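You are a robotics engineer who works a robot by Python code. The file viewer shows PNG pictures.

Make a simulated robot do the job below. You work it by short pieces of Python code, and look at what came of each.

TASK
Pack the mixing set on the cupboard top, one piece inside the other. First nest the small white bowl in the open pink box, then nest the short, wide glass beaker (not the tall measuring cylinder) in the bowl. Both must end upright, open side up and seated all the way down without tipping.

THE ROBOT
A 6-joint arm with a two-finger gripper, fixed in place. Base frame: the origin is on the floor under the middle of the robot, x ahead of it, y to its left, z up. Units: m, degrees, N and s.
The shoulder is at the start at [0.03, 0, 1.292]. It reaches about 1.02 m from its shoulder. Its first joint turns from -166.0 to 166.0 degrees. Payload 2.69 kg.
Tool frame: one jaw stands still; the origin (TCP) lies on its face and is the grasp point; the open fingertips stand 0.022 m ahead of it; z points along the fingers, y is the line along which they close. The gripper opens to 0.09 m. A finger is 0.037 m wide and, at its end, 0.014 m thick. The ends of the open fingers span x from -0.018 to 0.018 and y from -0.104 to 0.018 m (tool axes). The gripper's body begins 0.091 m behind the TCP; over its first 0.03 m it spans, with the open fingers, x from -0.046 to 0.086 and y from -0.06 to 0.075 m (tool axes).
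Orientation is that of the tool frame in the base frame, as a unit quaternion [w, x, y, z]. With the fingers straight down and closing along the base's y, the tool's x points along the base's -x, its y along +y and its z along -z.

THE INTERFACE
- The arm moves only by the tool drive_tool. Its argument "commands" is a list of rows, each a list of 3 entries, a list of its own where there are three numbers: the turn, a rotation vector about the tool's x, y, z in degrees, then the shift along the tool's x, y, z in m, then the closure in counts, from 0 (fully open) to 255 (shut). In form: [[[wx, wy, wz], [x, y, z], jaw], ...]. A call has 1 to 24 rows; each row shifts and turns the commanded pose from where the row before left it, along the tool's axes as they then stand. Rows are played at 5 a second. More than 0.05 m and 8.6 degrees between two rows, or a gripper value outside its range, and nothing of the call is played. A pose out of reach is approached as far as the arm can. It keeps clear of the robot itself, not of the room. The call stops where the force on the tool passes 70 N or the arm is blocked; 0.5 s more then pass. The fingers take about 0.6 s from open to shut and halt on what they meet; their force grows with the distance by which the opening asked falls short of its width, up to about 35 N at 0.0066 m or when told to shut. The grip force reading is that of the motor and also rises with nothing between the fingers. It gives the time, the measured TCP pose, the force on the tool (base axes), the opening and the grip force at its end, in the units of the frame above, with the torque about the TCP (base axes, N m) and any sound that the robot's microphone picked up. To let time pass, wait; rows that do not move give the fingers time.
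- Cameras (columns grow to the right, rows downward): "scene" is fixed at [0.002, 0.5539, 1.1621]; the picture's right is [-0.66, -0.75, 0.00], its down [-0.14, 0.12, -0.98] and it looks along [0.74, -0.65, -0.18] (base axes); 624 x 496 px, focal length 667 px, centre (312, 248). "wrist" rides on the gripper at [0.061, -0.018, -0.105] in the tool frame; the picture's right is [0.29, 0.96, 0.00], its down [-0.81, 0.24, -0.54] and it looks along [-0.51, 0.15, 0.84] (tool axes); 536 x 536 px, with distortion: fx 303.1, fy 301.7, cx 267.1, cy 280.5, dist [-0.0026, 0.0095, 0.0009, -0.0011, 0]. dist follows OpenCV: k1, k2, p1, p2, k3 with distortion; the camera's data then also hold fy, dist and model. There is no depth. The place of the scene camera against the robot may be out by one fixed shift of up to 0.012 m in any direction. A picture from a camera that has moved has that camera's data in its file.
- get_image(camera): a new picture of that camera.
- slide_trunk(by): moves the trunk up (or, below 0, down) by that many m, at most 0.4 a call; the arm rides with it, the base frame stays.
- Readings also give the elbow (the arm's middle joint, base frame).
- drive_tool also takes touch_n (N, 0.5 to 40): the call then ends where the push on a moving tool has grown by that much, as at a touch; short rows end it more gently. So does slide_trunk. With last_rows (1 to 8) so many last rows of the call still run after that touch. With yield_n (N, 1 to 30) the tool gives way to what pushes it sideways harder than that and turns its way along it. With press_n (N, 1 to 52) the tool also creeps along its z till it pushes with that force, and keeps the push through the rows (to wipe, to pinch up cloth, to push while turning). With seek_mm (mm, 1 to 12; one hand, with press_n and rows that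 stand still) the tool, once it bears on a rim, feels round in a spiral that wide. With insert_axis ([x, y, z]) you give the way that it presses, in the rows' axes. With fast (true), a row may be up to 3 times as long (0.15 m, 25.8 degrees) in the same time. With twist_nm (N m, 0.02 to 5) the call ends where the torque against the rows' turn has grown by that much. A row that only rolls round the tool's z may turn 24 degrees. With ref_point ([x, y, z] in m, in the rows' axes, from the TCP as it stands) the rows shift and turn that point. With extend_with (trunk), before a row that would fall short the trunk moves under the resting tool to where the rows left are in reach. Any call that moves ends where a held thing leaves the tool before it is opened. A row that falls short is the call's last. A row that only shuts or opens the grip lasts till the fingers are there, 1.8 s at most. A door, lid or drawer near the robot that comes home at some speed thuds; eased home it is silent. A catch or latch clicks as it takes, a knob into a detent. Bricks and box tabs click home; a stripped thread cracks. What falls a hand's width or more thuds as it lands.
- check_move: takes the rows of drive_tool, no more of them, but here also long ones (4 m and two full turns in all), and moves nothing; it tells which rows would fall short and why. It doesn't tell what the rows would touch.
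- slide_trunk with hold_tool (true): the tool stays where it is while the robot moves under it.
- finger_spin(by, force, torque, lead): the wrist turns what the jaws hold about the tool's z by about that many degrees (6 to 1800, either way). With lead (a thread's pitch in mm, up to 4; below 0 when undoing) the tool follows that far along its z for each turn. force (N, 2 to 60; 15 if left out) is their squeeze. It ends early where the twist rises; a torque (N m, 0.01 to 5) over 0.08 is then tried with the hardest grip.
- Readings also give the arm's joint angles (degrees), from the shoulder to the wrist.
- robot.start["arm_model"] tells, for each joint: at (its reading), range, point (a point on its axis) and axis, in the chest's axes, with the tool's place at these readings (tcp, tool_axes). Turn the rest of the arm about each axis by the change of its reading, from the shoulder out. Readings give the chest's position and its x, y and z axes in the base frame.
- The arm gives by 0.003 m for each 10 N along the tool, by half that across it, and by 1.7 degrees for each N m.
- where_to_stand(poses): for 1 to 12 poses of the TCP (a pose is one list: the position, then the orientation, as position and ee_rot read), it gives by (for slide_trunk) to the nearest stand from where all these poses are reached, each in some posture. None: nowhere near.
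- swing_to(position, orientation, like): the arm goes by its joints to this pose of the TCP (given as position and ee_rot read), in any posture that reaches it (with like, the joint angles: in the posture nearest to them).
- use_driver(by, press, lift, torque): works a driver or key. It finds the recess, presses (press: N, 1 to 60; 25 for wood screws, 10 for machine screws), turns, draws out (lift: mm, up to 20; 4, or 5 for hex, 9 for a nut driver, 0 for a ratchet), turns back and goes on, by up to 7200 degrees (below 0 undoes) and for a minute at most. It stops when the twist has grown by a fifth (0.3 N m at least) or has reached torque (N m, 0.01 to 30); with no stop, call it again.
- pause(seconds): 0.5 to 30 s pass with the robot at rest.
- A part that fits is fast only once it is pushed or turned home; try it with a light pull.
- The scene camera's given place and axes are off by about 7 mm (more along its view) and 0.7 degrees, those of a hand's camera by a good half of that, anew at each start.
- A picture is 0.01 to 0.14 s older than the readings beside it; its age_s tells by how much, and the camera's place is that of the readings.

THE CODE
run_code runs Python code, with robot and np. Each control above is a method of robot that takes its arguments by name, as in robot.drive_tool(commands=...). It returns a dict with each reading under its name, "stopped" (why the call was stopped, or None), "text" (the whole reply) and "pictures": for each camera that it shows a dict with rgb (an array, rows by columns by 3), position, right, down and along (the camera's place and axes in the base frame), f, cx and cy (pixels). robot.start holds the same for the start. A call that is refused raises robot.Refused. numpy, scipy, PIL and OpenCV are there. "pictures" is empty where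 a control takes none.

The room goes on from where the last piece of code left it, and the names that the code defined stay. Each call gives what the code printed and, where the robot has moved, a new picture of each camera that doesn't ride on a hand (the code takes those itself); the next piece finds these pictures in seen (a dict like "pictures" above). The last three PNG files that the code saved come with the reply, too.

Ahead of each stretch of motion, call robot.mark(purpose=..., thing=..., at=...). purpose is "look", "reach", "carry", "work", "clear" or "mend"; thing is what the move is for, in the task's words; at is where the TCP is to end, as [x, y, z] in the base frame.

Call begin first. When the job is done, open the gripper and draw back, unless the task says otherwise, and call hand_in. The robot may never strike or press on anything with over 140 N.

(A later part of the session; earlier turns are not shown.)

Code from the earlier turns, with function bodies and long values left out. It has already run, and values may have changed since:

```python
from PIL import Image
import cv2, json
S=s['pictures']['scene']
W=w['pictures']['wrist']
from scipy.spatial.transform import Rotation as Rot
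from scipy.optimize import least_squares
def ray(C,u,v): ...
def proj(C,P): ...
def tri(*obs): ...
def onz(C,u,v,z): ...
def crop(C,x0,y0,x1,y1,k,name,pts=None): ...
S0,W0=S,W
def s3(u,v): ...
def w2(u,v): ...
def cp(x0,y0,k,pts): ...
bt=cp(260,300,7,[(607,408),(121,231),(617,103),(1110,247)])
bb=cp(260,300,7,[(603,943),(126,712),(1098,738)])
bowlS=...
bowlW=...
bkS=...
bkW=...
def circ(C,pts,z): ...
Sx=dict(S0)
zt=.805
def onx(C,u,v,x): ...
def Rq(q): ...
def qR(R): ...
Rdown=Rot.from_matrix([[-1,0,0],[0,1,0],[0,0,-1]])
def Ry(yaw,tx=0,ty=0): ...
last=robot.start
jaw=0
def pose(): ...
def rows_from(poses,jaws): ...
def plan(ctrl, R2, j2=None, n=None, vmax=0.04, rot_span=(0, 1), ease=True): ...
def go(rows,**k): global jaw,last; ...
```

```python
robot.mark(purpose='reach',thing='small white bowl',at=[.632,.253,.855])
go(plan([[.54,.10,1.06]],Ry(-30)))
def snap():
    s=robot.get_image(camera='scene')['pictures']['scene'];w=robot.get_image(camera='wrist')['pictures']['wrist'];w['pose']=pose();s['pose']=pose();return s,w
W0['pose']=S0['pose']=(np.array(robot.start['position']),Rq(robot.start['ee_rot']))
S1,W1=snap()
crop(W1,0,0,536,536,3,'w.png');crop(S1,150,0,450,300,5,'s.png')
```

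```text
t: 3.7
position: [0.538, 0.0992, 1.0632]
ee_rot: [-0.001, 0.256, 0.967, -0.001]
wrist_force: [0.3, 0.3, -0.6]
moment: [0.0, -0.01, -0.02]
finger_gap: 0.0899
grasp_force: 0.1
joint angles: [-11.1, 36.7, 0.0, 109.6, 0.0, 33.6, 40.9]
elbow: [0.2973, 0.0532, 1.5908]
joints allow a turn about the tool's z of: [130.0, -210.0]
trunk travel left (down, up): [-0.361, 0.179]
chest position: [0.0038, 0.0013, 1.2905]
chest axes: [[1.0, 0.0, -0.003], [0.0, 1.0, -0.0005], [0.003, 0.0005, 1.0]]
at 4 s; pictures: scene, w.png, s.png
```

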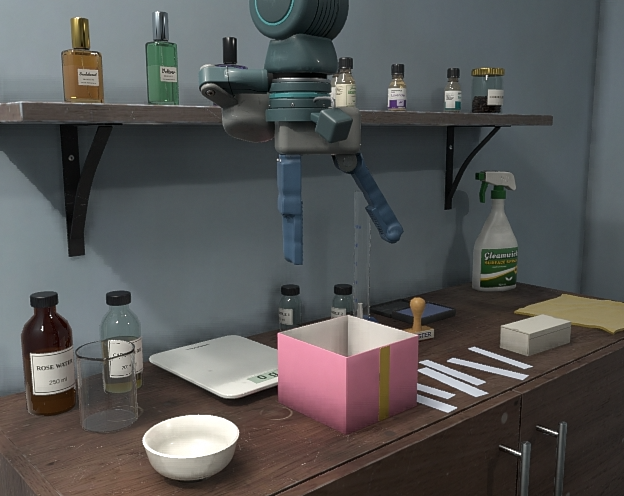

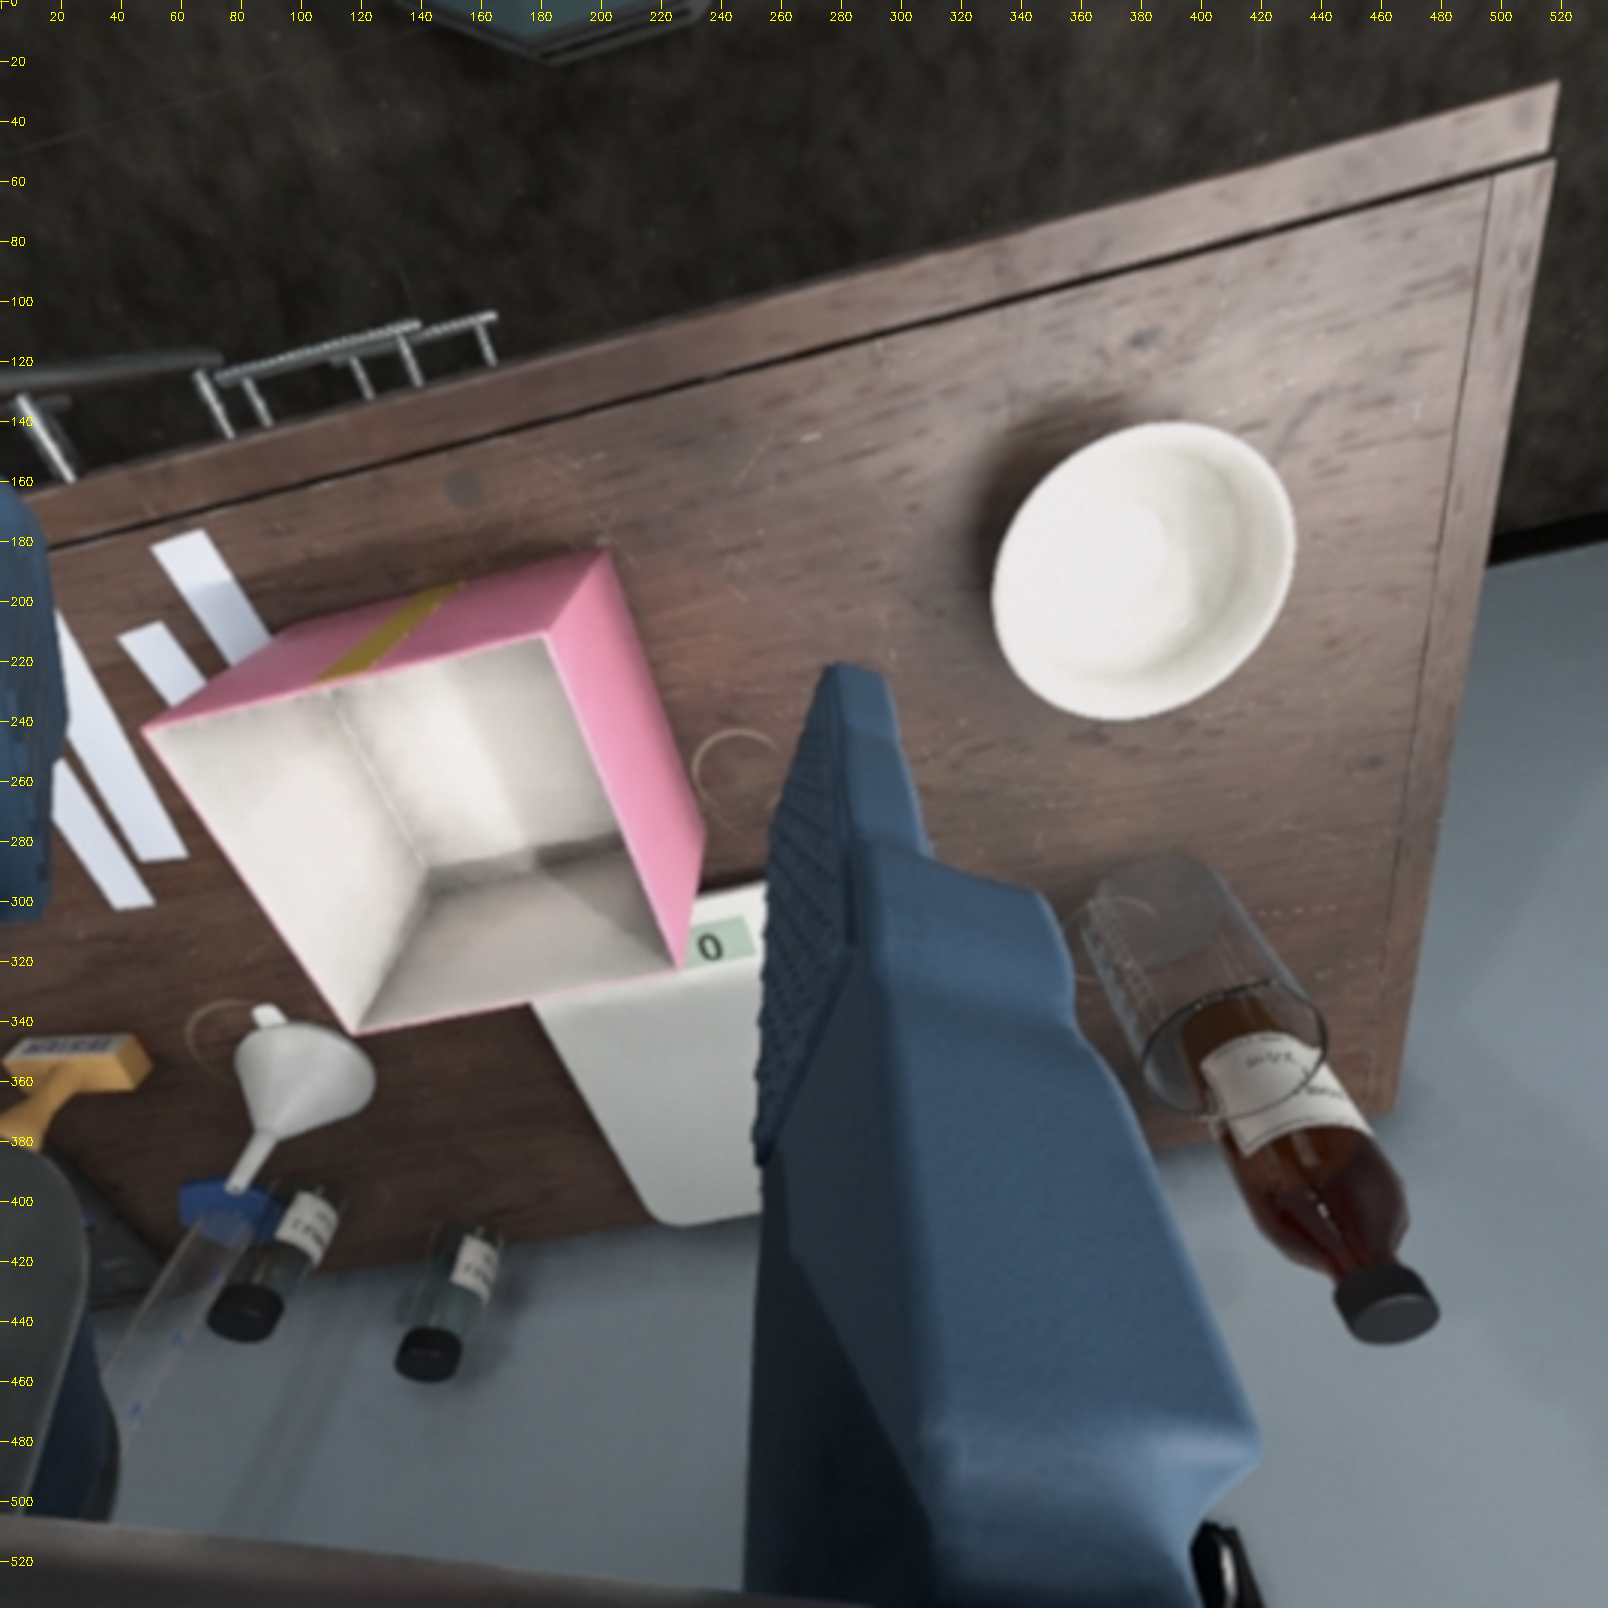

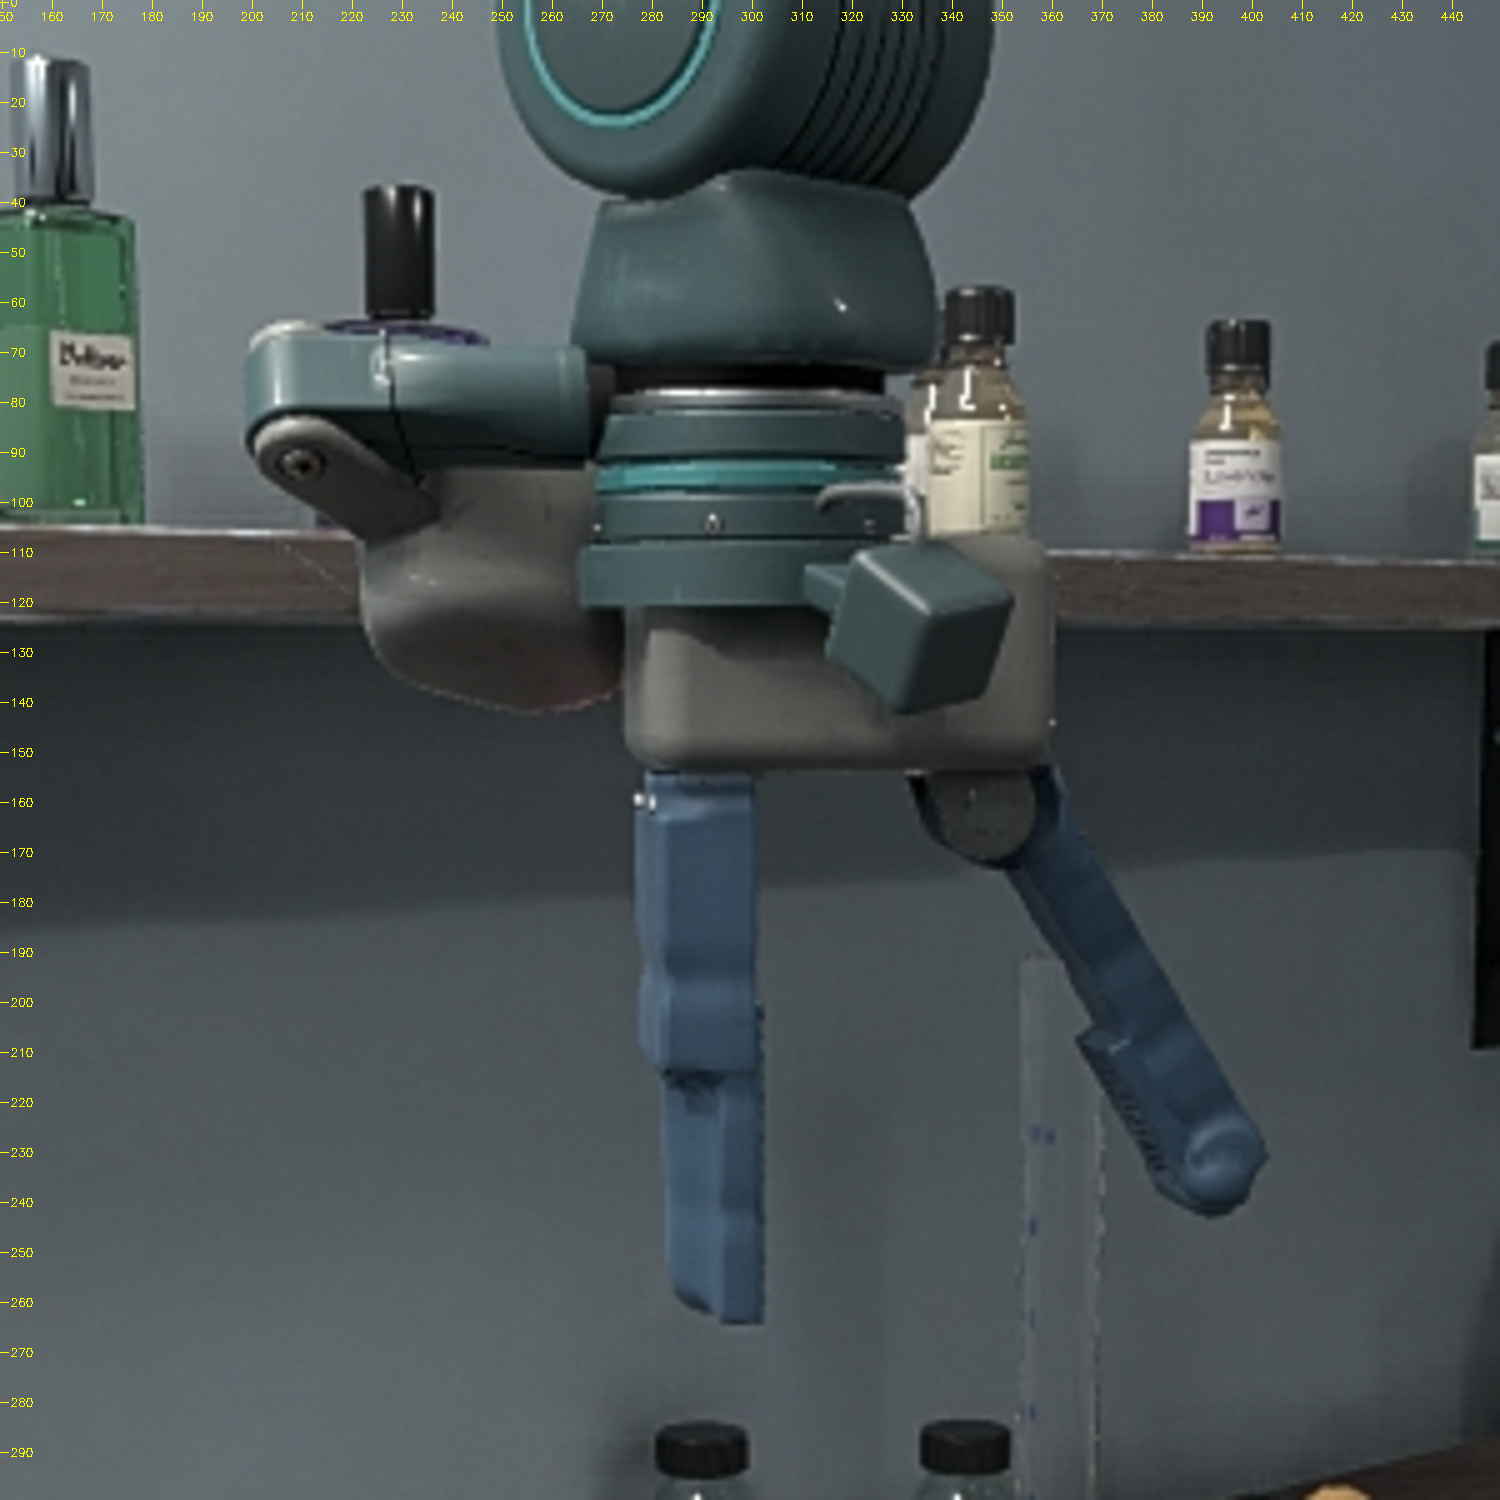

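```python
def w3(u,v): return ((u+.5)/3-.5,(v+.5)/3-.5)
def edge_refine(C,pts,n=60,wd=3):
    e=cv2.fitEllipse(np.array(pts,np.float32));(cx,cy),(a,b),th=e;th=np.radians(th)
    g=C['rgb'].astype(float).mean(2);from scipy.ndimage import map_coordinates as mc
    out=[];M=np.array([[np.cos(th),-np.sin(th)],[np.sin(th),np.cos(th)]])
    for t in np.linspace(0,2*np.pi,n,endpoint=False):
        p=M@[a/2*np.cos(t),b/2*np.sin(t)]+[cx,cy];nn=M@[b*np.cos(t),a*np.sin(t)];nn/=np.linalg.norm(nn)
        s=np.linspace(-wd,wd,61);v=mc(g,[p[1]+s*nn[1],p[0]+s*nn[0]],order=3);d=-np.gradient(v);k=np.argmax(d);out.append(p+s[k]*nn)
    return np.array(out)
bowlW1=edge_refine(W1,[w3(*p) for p in[(992,600),(1020,510),(1090,445),(1175,421),(1250,448),(1295,540),(1265,632),(1200,695),(1115,720),(1030,688)]],24)
bowlWr=edge_refine(W0,bowlW,24);bowlSr=edge_refine(S0,bowlS,24,2)
bkW1=[w3(*p) for p in[(1144,1068),(1160,1025),(1200,995),(1260,984),(1305,1000),(1326,1035),(1310,1078),(1270,1107),(1215,1119),(1165,1103)]]
bt1=[w3(*p) for p in[(548,631),(682,972),(353,1036),(139,729)]];bb1=[w3(*p) for p in[(608,550),(707,832),(285,628)]]
cams={'S0':S0,'S1':S1,'W0':W0,'W1':W1}
def corr(C,x):
    D=dict(C)
    if 'dist' in C:
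        R=C['pose'][1];dp=R.apply(x[6:9]);dR=Rot.from_rotvec(R.apply(x[9:12]))
    else: dp=x[:3];dR=Rot.from_rotvec(x[3:6])
    D['position']=C['position']+dp
    for k in('right','down','along'):D[k]=dR.apply(C[k])
    return D
tabpts=[{'S0':s3(*a)[1:],'W0':w2(*b)[1:]} for a,b in[((1588,1102),(270,411)),((1414,1043),(246,540)),((1577,1134),(331,402)),((1350,1078),(338,549)),((1447,1148),(416,463)),((1448,1186),(470,445))]]
tabpts+=[{'S0':s3(1268,1084)[1:],'W0':w2(380,582)[1:],'W1':w3(135,907)},{'S0':s3(1266,1107)[1:],'W0':w2(417,570)[1:],'W1':w3(164,859)},
 {'S0':cp(260,300,7,[(912,935)])[0],'W1':w3(464,487)},{'W0':cp(340,260,6,[(793,203)])[0],'W1':w3(1144,338)},{'W0':cp(340,260,6,[(681,684)])[0],'W1':w3(1371,763)},
 {'S0':s3(1356,1230)[1:],'W1':w3(177,538)},{'S0':s3(1354,1190)[1:],'W0':w2(508,485)[1:],'W1':w3(139,629)}]
freepts=[{'S0':s3(1080,909)[1:],'W0':w2(368,745)[1:],'W1':w3(236,1187)}]
boxobs=[('S0',i,1,p) for i,p in enumerate(bt)]+[('S0',i,0,p) for i,p in zip((0,1,3),bb)]+[('W1',i,1,p) for i,p in enumerate(bt1)]+[('W1',i,0,p) for i,p in zip((0,1,3),bb1)]+[('W0',0,1,cp(340,260,6,[(245,319)])[0]),('W0',0,0,cp(340,260,6,[(130,104)])[0])]
bowlobs=[('S0',bowlSr),('W0',bowlWr),('W1',bowlW1)];bkobs=[('S0',bkS),('W0',bkW),('W1',bkW1)]
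tipobs=[('S0',cp(490,0,6,[(545,1072)])[0]),('S1',cp(150,0,5,[(764,1324)])[0]),('W1',w3(838,661))]
def boxc(b,i,top,zt):
    sx,sy=[(-1,1),(1,1),(1,-1),(-1,-1)][i];c,s=np.cos(b[2]),np.sin(b[2]);x,y=sx*b[3]/2,sy*b[4]/2
    return np.array([b[0]+c*x-s*y,b[1]+s*x+c*y,zt+top*b[5]])
def cres(C,pts,q):
    P=np.array([onz(C,*p,q[2]) for p in pts]);d=P[:,:2]-q[:2];r=np.linalg.norm(d,axis=1);e=d/r[:,None]
    Q=np.c_[q[:2]+e*q[3],np.full(len(P),q[2])];a=proj(C,Q);t=proj(C,Q+np.c_[-e[:,1],e[:,0],0*r]*1e-4)-a;t/=np.linalg.norm(t,axis=1)[:,None];dd=np.array(pts)-a
    return dd[:,0]*t[:,1]-dd[:,1]*t[:,0]
def res(x):
    c={k:corr(v,x) for k,v in cams.items()};zt=x[12];r=[x[:3]/.008,x[3:6]/.009,x[6:9]/.003,x[9:12]/.005]
    for i,o in enumerate(tabpts):
        P=[x[30+2*i],x[31+2*i],zt]
        for k,p in o.items():r.append((proj(c[k],P)[0]-p)/.7)
    n=30+2*len(tabpts)
    for i,o in enumerate(freepts):
        for k,p in o.items():r.append((proj(c[k],x[n+3*i:n+3*i+3])[0]-p)/.7)
    for k,i,t,p in boxobs:r.append((proj(c[k],boxc(x[13:19],i,t,zt))[0]-p)/.6)
    for k,p in bowlobs:r.append(cres(c[k],p,x[19:23])/.8)
    for k,p in bkobs:r.append(cres(c[k],p,x[23:27])/.8)
    for k,p in tipobs:
        pp,R=cams[k]['pose'];r.append((proj(c[k],pp+R.apply(x[27:30]))[0]-p)/1.)
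    r.append((x[27:30]-[.016,0,.022])/[.003,.0015,.001])
    return np.concatenate(r)
def solve():
    global X
    x0=np.r_[np.zeros(12),.805,.61,-.035,0,.13,.13,.1,.595,.215,.85,.052,.78,.235,.9,.036,.016,0,.022]
    for o in tabpts:k=list(o)[-1];x0=np.r_[x0,onz(cams[k],*o[k],.805)[:2]]
    for o in freepts:x0=np.r_[x0,tri(*[(cams[k],*p) for k,p in o.items()])[0]]
    r=least_squares(res,x0,x_scale=.01);X=r.x;sd=np.sqrt(np.diag(np.linalg.inv(r.jac.T@r.jac)))
    print('rms',np.sqrt(np.mean(r.fun**2)),np.abs(r.fun).max())
    for n,a,b in[('S',0,6),('W',6,12),('zt',12,13),('box',13,19),('bowl',19,23),('beaker',23,27),('tip',27,30)]:print(n,X[a:b],sd[a:b])
solve()
crop(S1,135,405,250,496,12,'a.png');crop(S1,265,140,415,275,9,'b.png')
a=W1['rgb'][130:250,320:440].astype(float);a=np.clip((a-170)*3.4,0,255).astype(np.uint8);Image.fromarray(a).resize((960,960),Image.BICUBIC).save('c.png')
```

```text
rms 0.5094865180859727 2.3548702404379895
S [ 0.0045 -0.0114  0.016  -0.0044 -0.0046  0.0018] [0.0036 0.0031 0.0021 0.0016 0.0023 0.0026]
W [ 0.0009 -0.0008  0.0003 -0.0043  0.0069  0.0016] [0.0019 0.0013 0.0013 0.0014 0.002  0.0021]
zt [0.8183] [0.0016]
box [ 0.609  -0.0411  0.0076  0.1306  0.1312  0.0958] [0.0013 0.0011 0.0033 0.0006 0.0006 0.0005]
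bowl [0.588  0.2074 0.8597 0.0504] [0.0015 0.0016 0.0015 0.0002]
beaker [0.766  0.2206 0.9115 0.0352] [0.0015 0.0015 0.0016 0.0003]
tip [0.0177 0.0006 0.0222] [0.0018 0.0012 0.0009]
at 4 s; pictures: a.png, b.png, c.png
```

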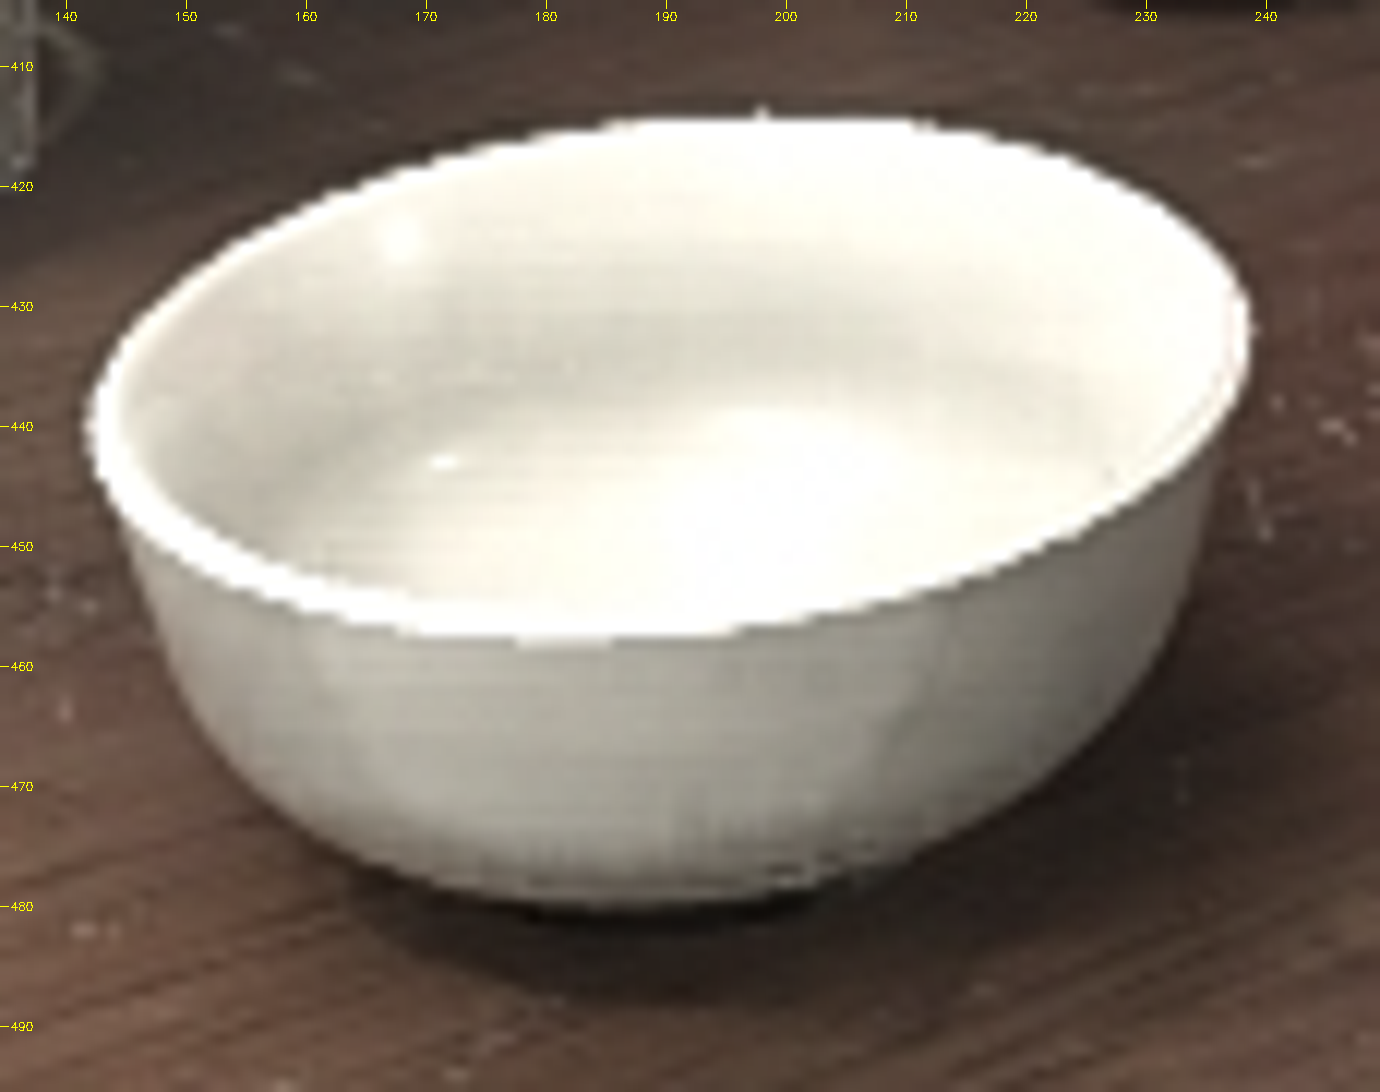

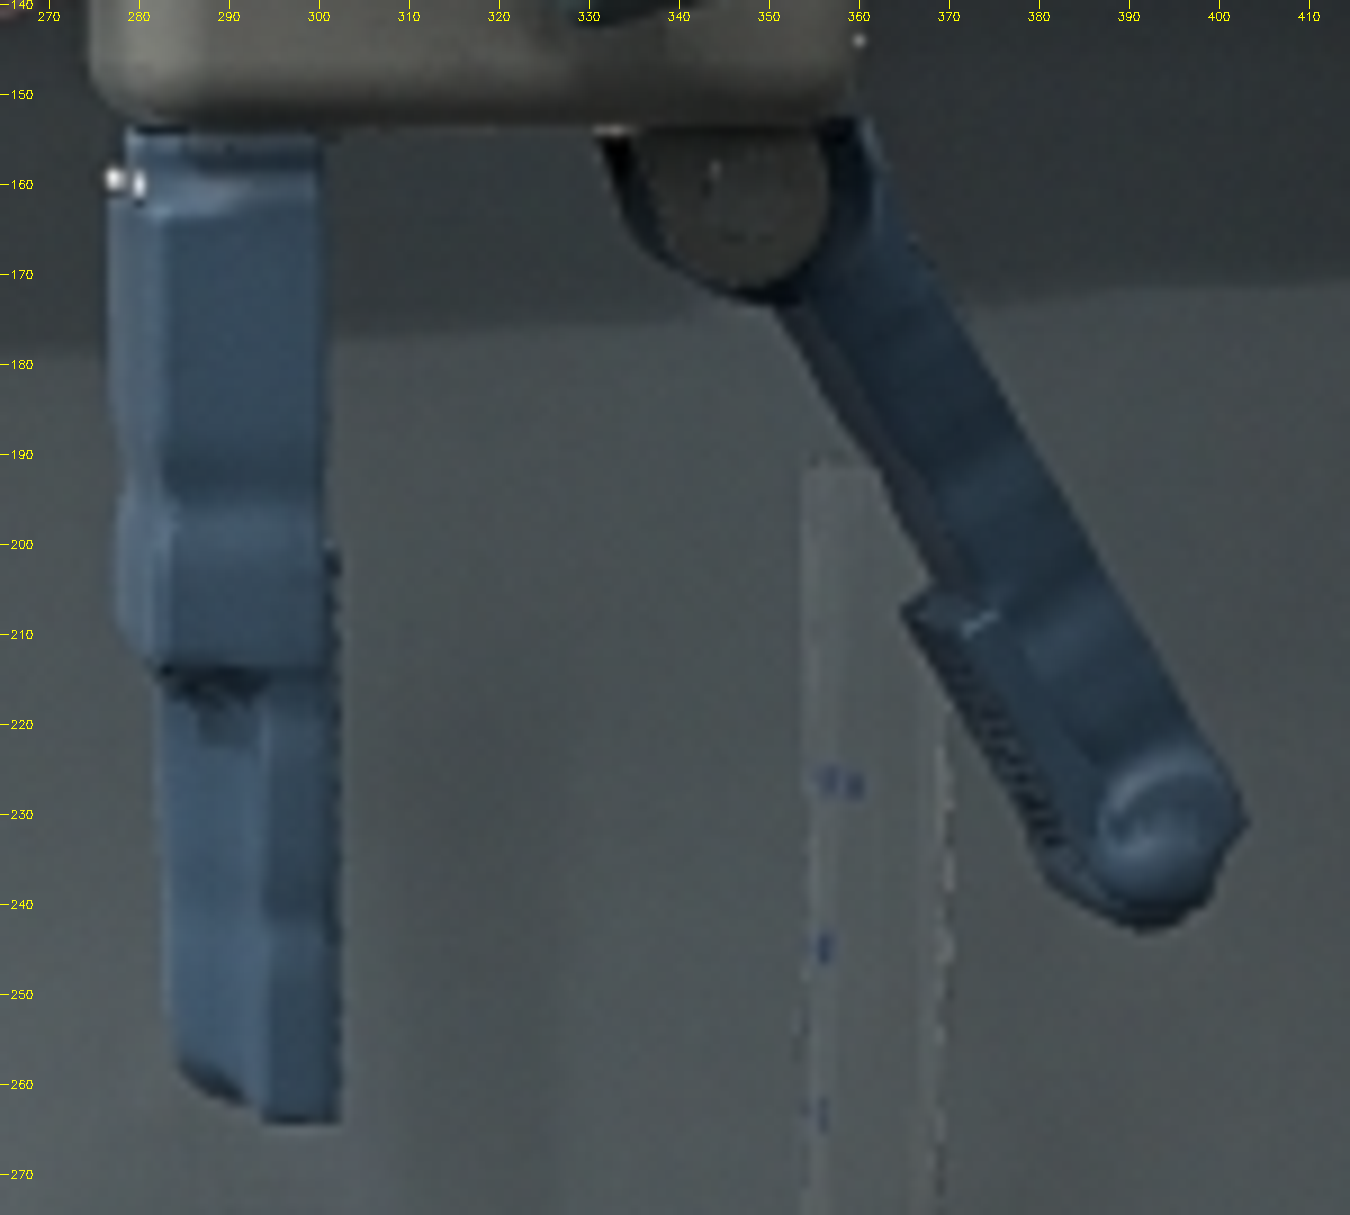

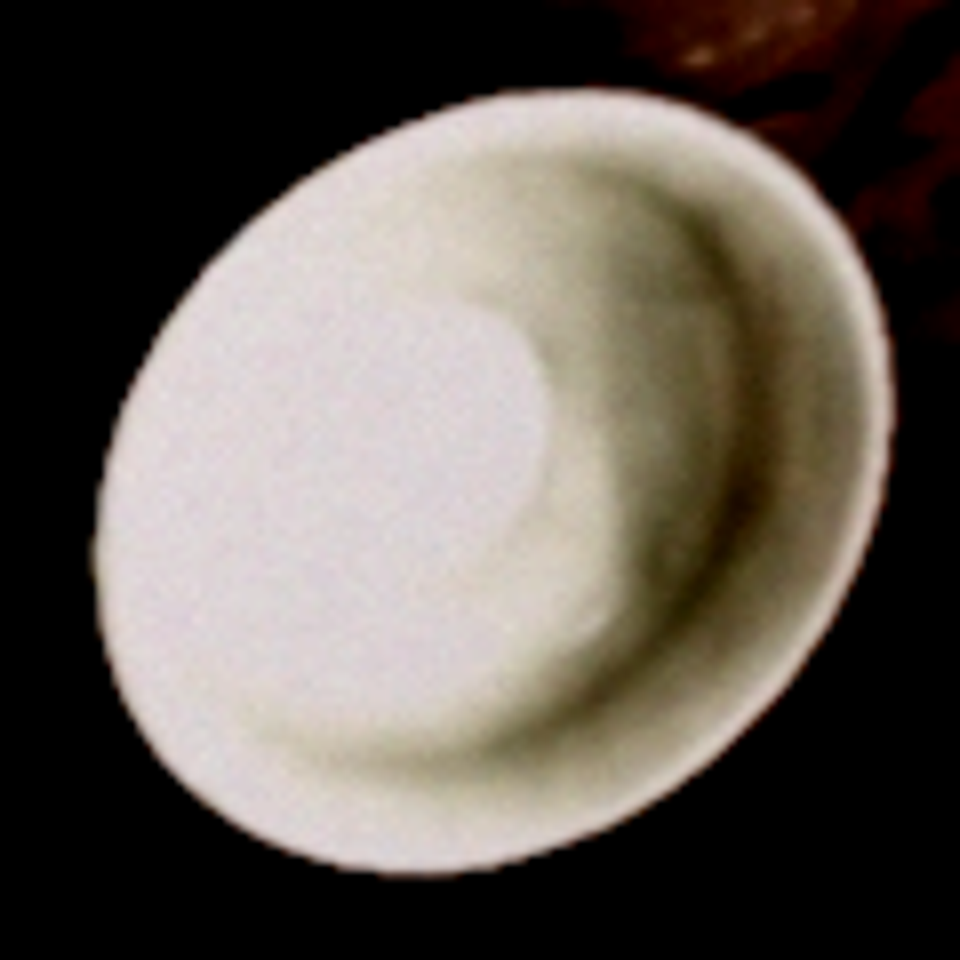

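```python
Sc=corr(S1,X)
L=cp(135,405,12,[(122,512),(136,560),(152,610),(168,660),(190,708),(222,757),(265,802),(320,840),(380,868),(450,890),(530,903),(620,908)])
Rr=cp(135,405,12,[(1220,430),(1208,490),(1196,550),(1180,602),(1156,652),(1122,700),(1080,748),(1030,790),(970,830),(900,864),(820,888),(720,904)])
for z in np.arange(.858,.817,-.003):
    print(round(z,3),[round(min(np.linalg.norm(onz(Sc,*p,z)[:2]-X[19:21]) for p in side),4) for side in (L,Rr)])
pp,R=S1['pose']
def intool(C,u,v,xt):
    pp,R=C['pose'];p,d=ray(C,u,v);p=R.inv().apply(p-pp);d=R.inv().apply(d);return p+d*(xt-p[0])/d[0]
for n,p,xt in[('tip in',(342,1123),.018),('tip out',(265,1123),.018),('rib tip',(178,1062),0),('rib top',(155,690),0),('step near',(168,665),.022),('step far',(115,610),-.022),('top near',(162,220),.022),('top far',(106,220),-.022),('pivot',(742,185),.015),('roller',(1165,820),.018),('mj end',(1150,930),.018),('pad low',(1045,875),-.018),('pad top',(902,608),-.018),('mj out',(1247,820),.018),('body',(88,70),-.02)]:
    print(n,intool(Sc,*cp(265,140,9,[p])[0],xt))
Wc=corr(W1,X)
fl=[((u+.5)/8-.5+320,(v+.5)/8-.5+130) for u,v in[(450,298),(500,315),(540,365),(550,420),(535,490),(490,550)]]
for z in(.822,.825,.828):print(z,[round(np.linalg.norm(onz(Wc,*p,z)[:2]-X[19:21]),4) for p in fl])
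S0c=corr(S0,X)
for n,p,q in[('step corner',cp(490,0,6,[(525,790)])[0],cp(265,140,9,[(168,665)])[0]),('top corner',cp(490,0,6,[(533,505)])[0],cp(265,140,9,[(162,220)])[0])]:
    print(n,[(intool(S0c,*p,xt),intool(Sc,*q,xt)) for xt in(.018,.022)])
print([intool(Wc,*w3(*p),.02) for p in[(1043,895),(1260,1450)]])
```

```text
0.858 [np.float64(0.0495), np.float64(0.0498)]
0.855 [np.float64(0.0483), np.float64(0.0482)]
0.852 [np.float64(0.0478), np.float64(0.0474)]
0.849 [np.float64(0.047), np.float64(0.0469)]
0.846 [np.float64(0.0463), np.float64(0.0462)]
0.843 [np.float64(0.0457), np.float64(0.0456)]
0.84 [np.float64(0.0448), np.float64(0.0449)]
0.837 [np.float64(0.0437), np.float64(0.0437)]
0.834 [np.float64(0.0422), np.float64(0.0419)]
0.831 [np.float64(0.04), np.float64(0.0396)]
0.828 [np.float64(0.0362), np.float64(0.0365)]
0.825 [np.float64(0.031), np.float64(0.0314)]
0.822 [np.float64(0.0257), np.float64(0.0259)]
0.819 [np.float64(0.0205), np.float64(0.0205)]
tip in [ 0.018 -0.     0.023]
tip out [0.018  0.0089 0.0226]
rib tip [0.     0.0161 0.0186]
rib top [ 0.      0.0184 -0.0252]
step near [ 0.022   0.0202 -0.0309]
step far [-0.022   0.0197 -0.0321]
top near [ 0.022   0.0204 -0.0803]
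top far [-0.022   0.0203 -0.0781]
pivot [ 0.015  -0.0473 -0.0831]
roller [ 0.018 -0.098 -0.009]
mj end [ 0.018  -0.0964  0.004 ]
pad low [-0.018  -0.0946  0.003 ]
pad top [-0.018  -0.076  -0.0304]
mj out [ 0.018  -0.108  -0.0087]
body [-0.02    0.0225 -0.0956]
0.822 [np.float64(0.0194), np.float64(0.0201), np.float64(0.0207), np.float64(0.0212), np.float64(0.0221), np.float64(0.0227)]
0.825 [np.float64(0.0198), np.float64(0.0201), np.float64(0.02), np.float64(0.0201), np.float64(0.0207), np.float64(0.0212)]
0.828 [np.float64(0.0203), np.float64(0.0201), np.float64(0.0194), np.float64(0.0191), np.float64(0.0194), np.float64(0.0198)]
step corner [(array([ 0.018 ,  0.014 , -0.0306]), array([ 0.018 ,  0.0196, -0.0304])), (array([ 0.022 ,  0.0217, -0.0306]), array([ 0.022 ,  0.0202, -0.0309]))]
top corner [(array([ 0.018 ,  0.0181, -0.0817]), array([ 0.018 ,  0.0198, -0.0801])), (array([ 0.022 ,  0.0257, -0.0812]), array([ 0.022 ,  0.0204, -0.0803]))]
[array([ 0.02  ,  0.0184, -0.0333]), array([ 0.02  ,  0.018 , -0.0818])]
at 4 s; pictures: none, as the robot has not moved
```

```python
dg=np.array([1,1,0])/2**.5
Rg=Ry(-45,14);print(Rg.as_matrix())
G=np.array([X[19],X[20],X[21]-.009])+dg*.0482
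pre=G+Rg.apply([0,.005,-.06])
print(G,pre,'rose',tri((Sc,*s3(132,882)[1:]),(Wc,*w3(1392,1318))))
print(robot.check_move(commands=rows_from([(pre,Rg),(G,Rg),(G+[0,0,.13],Rg),(np.array([.635,-.015,.98]),Rg),(np.array([.635,-.015,.85]),Rg)],[0]*5))['text'])
rows=plan([pre+Rg.apply([0,0,-.07]),pre],Rg,150)
t=robot.check_move(commands=rows)['text'];print(len(rows),t)
assert Rg.apply([0,0,1])[0]<0
if 'every row' in t:
    robot.mark(purpose='reach',thing='small white bowl',at=G.tolist())
    go(rows);S2,W2=snap()
    th=np.linspace(0,2*np.pi,60);ring=lambda q:np.c_[q[0]+q[3]*np.cos(th),q[1]+q[3]*np.sin(th),q[2]+0*th]
    crop(W2,0,0,536,536,3,'w.png',proj(corr(W2,X),np.r_[ring(X[19:23]),ring(X[23:27])]));crop(S2,0,200,300,496,5,'s.png')
```

```text
[[-0.7071  0.6861 -0.1711]
 [ 0.7071  0.6861 -0.1711]
 [ 0.     -0.2419 -0.9703]]
[0.622  0.2414 0.8507] [0.6357 0.2551 0.9077] rose (array([0.859 , 0.2579, 0.9696]), [0.0003, 0.0003])
every row is in reach
10 every row is in reach
t: 6.0
position: [0.639, 0.2563, 0.9074]
ee_rot: [-0.047, 0.382, 0.916, -0.112]
wrist_force: [0.0, 0.5, 0.0]
moment: [0.0, -0.01, -0.01]
finger_gap: 0.039
grasp_force: 0.0
joint angles: [-24.6, 74.9, 0.0, 56.3, -5.4, 61.7, 73.0]
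elbow: [0.396, 0.1682, 1.3606]
joints allow a turn about the tool's z of: [100.0, -240.0]
trunk travel left (down, up): [-0.361, 0.179]
chest position: [0.0045, 0.0016, 1.291]
chest axes: [[1.0, 0.0, -0.0041], [0.0, 1.0, -0.0016], [0.0041, 0.0016, 1.0]]
at 6 s; pictures: scene, w.png, s.png
```

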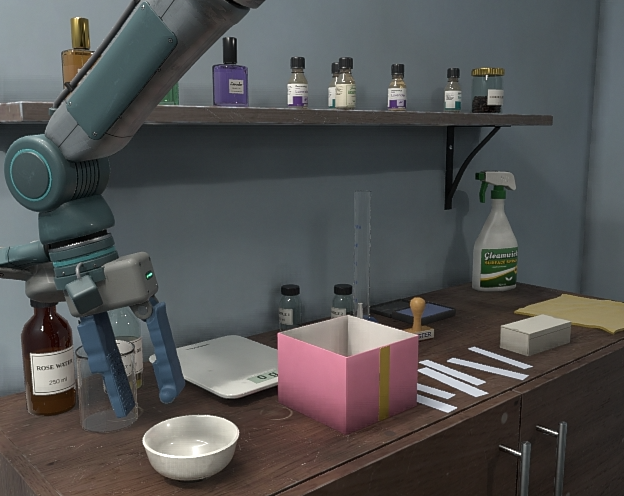

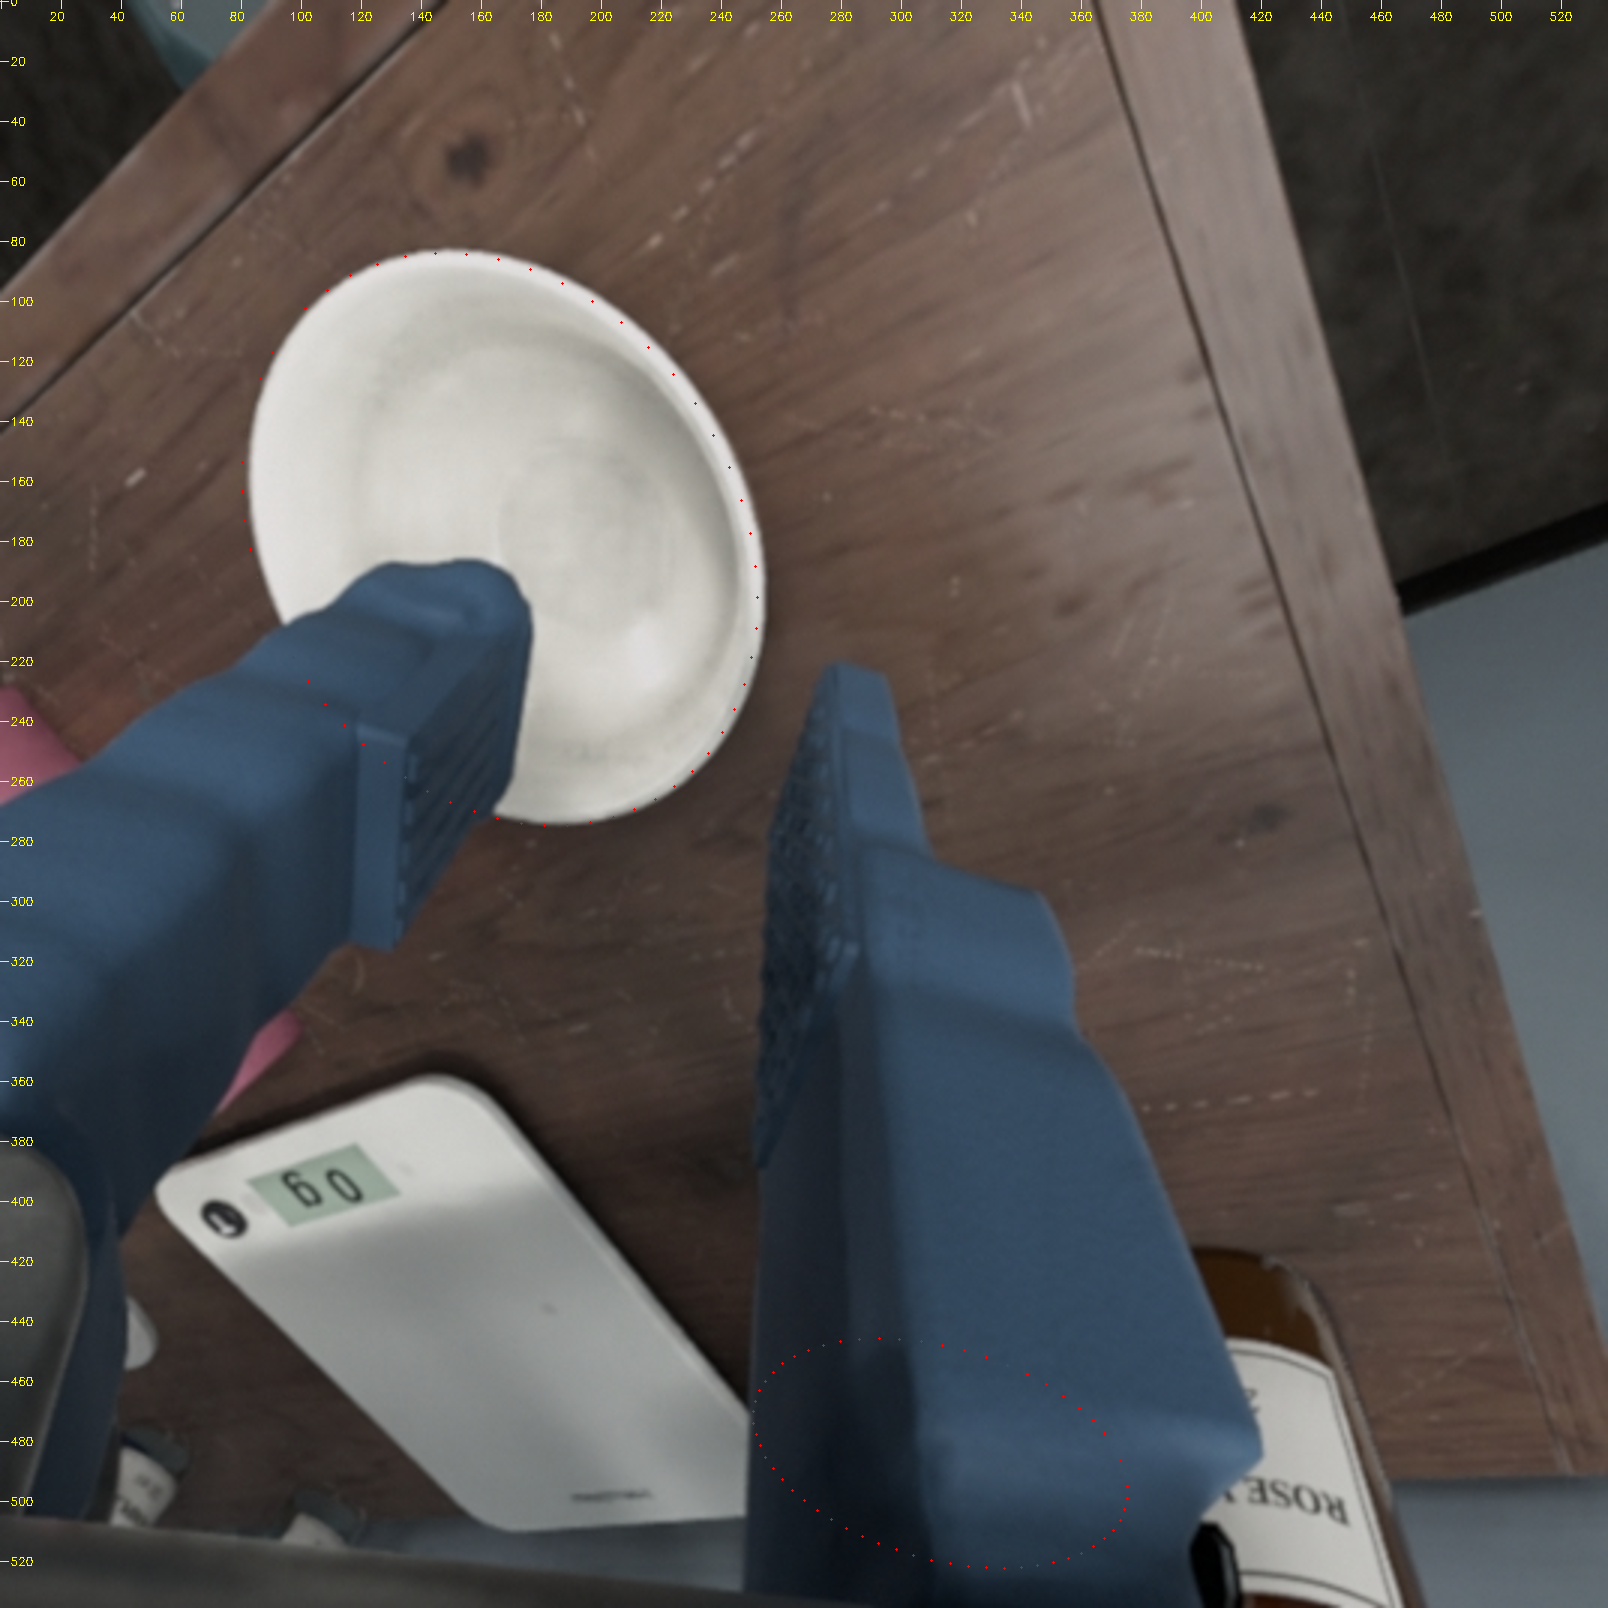

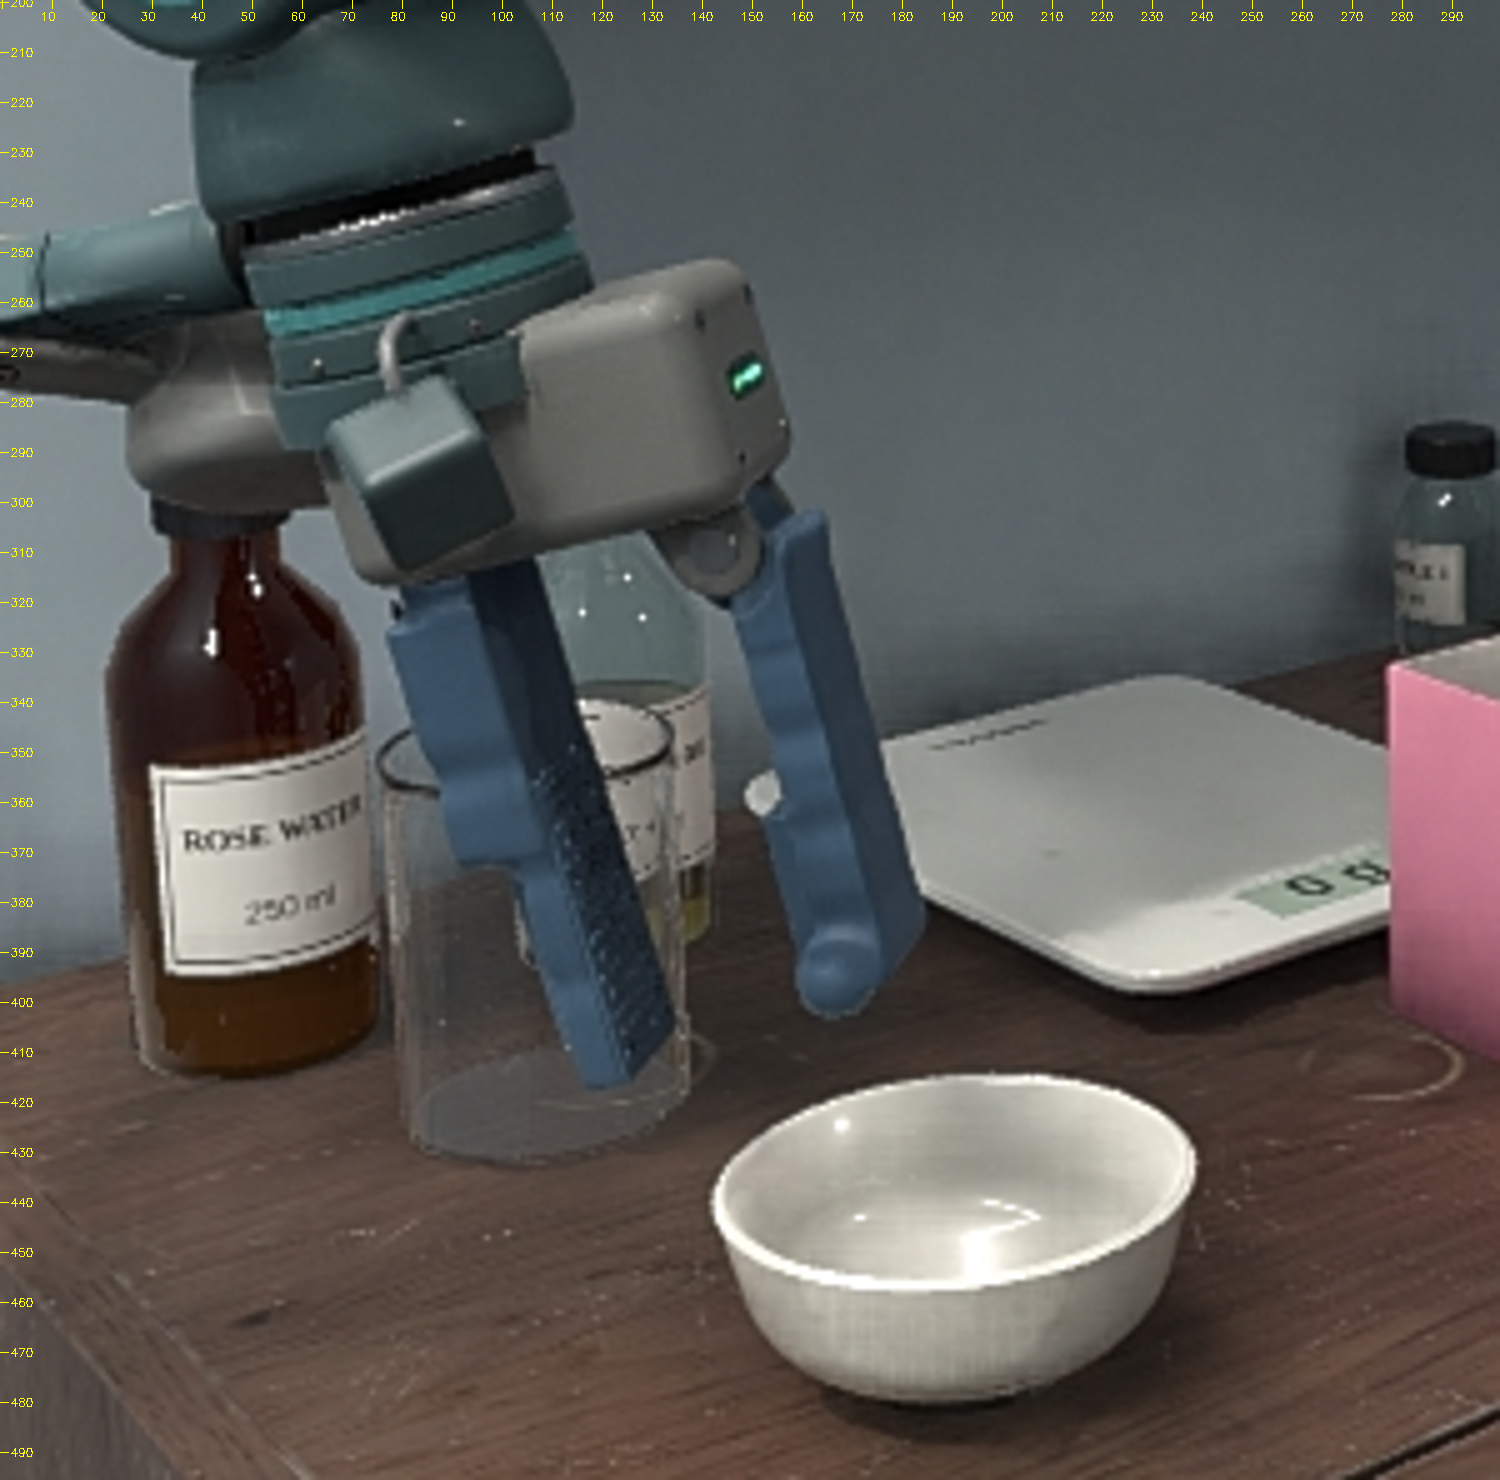

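```python
cams.update(S2=S2,W2=W2)
e=edge_refine(W2,[w3(*p) for p in[(283,622),(250,500),(270,360),(340,277),(450,249),(560,272),(660,342),(735,450),(765,590),(745,710),(680,790),(570,824),(500,815)]],40)
e=np.array([p for p in e if not(p[0]<170 and p[1]>202)]);bowlobs.append(('W2',e))
tipobs.append(('S2',cp(0,200,5,[(630,1085)])[0]))
tabpts[9]['W2']=w3(468,160);tabpts[10]['W2']=w3(1264,820);tabpts[10]['S2']=cp(0,200,5,[(257,1319)])[0]
tabpts.append({'S2':cp(0,200,5,[(1,1)])[0]});tabpts.pop()
solve()
G=np.array([X[19],X[20],X[21]-.009])+dg*.0487
print(G)
go(plan([G+Rg.apply([0,.005,-.02]),G],Rg,170,n=6))
S3,W3=snap()
crop(W3,0,0,536,536,2,'w.png',proj(corr(W3,X),ring(X[19:23])));crop(S3,60,330,260,496,7,'s.png')
```

```text
rms 0.5139940870537919 2.4616938448462853
S [ 0.0021 -0.0075  0.0171 -0.0026 -0.004   0.0004] [0.0028 0.0027 0.0019 0.0013 0.0021 0.0024]
W [ 0.0017 -0.0005  0.0001 -0.0062  0.01    0.0028] [0.0017 0.0012 0.0011 0.0011 0.0014 0.0018]
zt [0.8162] [0.001]
box [ 0.6083 -0.0402  0.0057  0.1311  0.1317  0.0965] [0.0011 0.001  0.003  0.0006 0.0006 0.0005]
bowl [0.5875 0.2095 0.8584 0.0506] [0.0012 0.0014 0.0009 0.0002]
beaker [0.7665 0.2222 0.9102 0.0354] [0.0013 0.0013 0.001  0.0003]
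tip [0.0188 0.0011 0.023 ] [0.0016 0.0011 0.0009]
[0.6219 0.2439 0.8494]
t: 7.6
position: [0.6224, 0.2438, 0.8482]
ee_rot: [-0.048, 0.382, 0.916, -0.112]
wrist_force: [-0.5, -0.3, 0.6]
moment: [0.02, 0.02, -0.03]
finger_gap: 0.0317
grasp_force: 0.0
joint angles: [-24.2, 78.9, 0.0, 58.2, -5.9, 56.0, 73.3]
elbow: [0.3994, 0.1675, 1.3299]
joints allow a turn about the tool's z of: [100.0, -240.0]
trunk travel left (down, up): [-0.361, 0.179]
chest position: [0.0044, 0.0015, 1.291]
chest axes: [[1.0, 0.0, -0.004], [0.0, 1.0, -0.0015], [0.004, 0.0015, 1.0]]
at 8 s; pictures: scene, w.png, s.png
```

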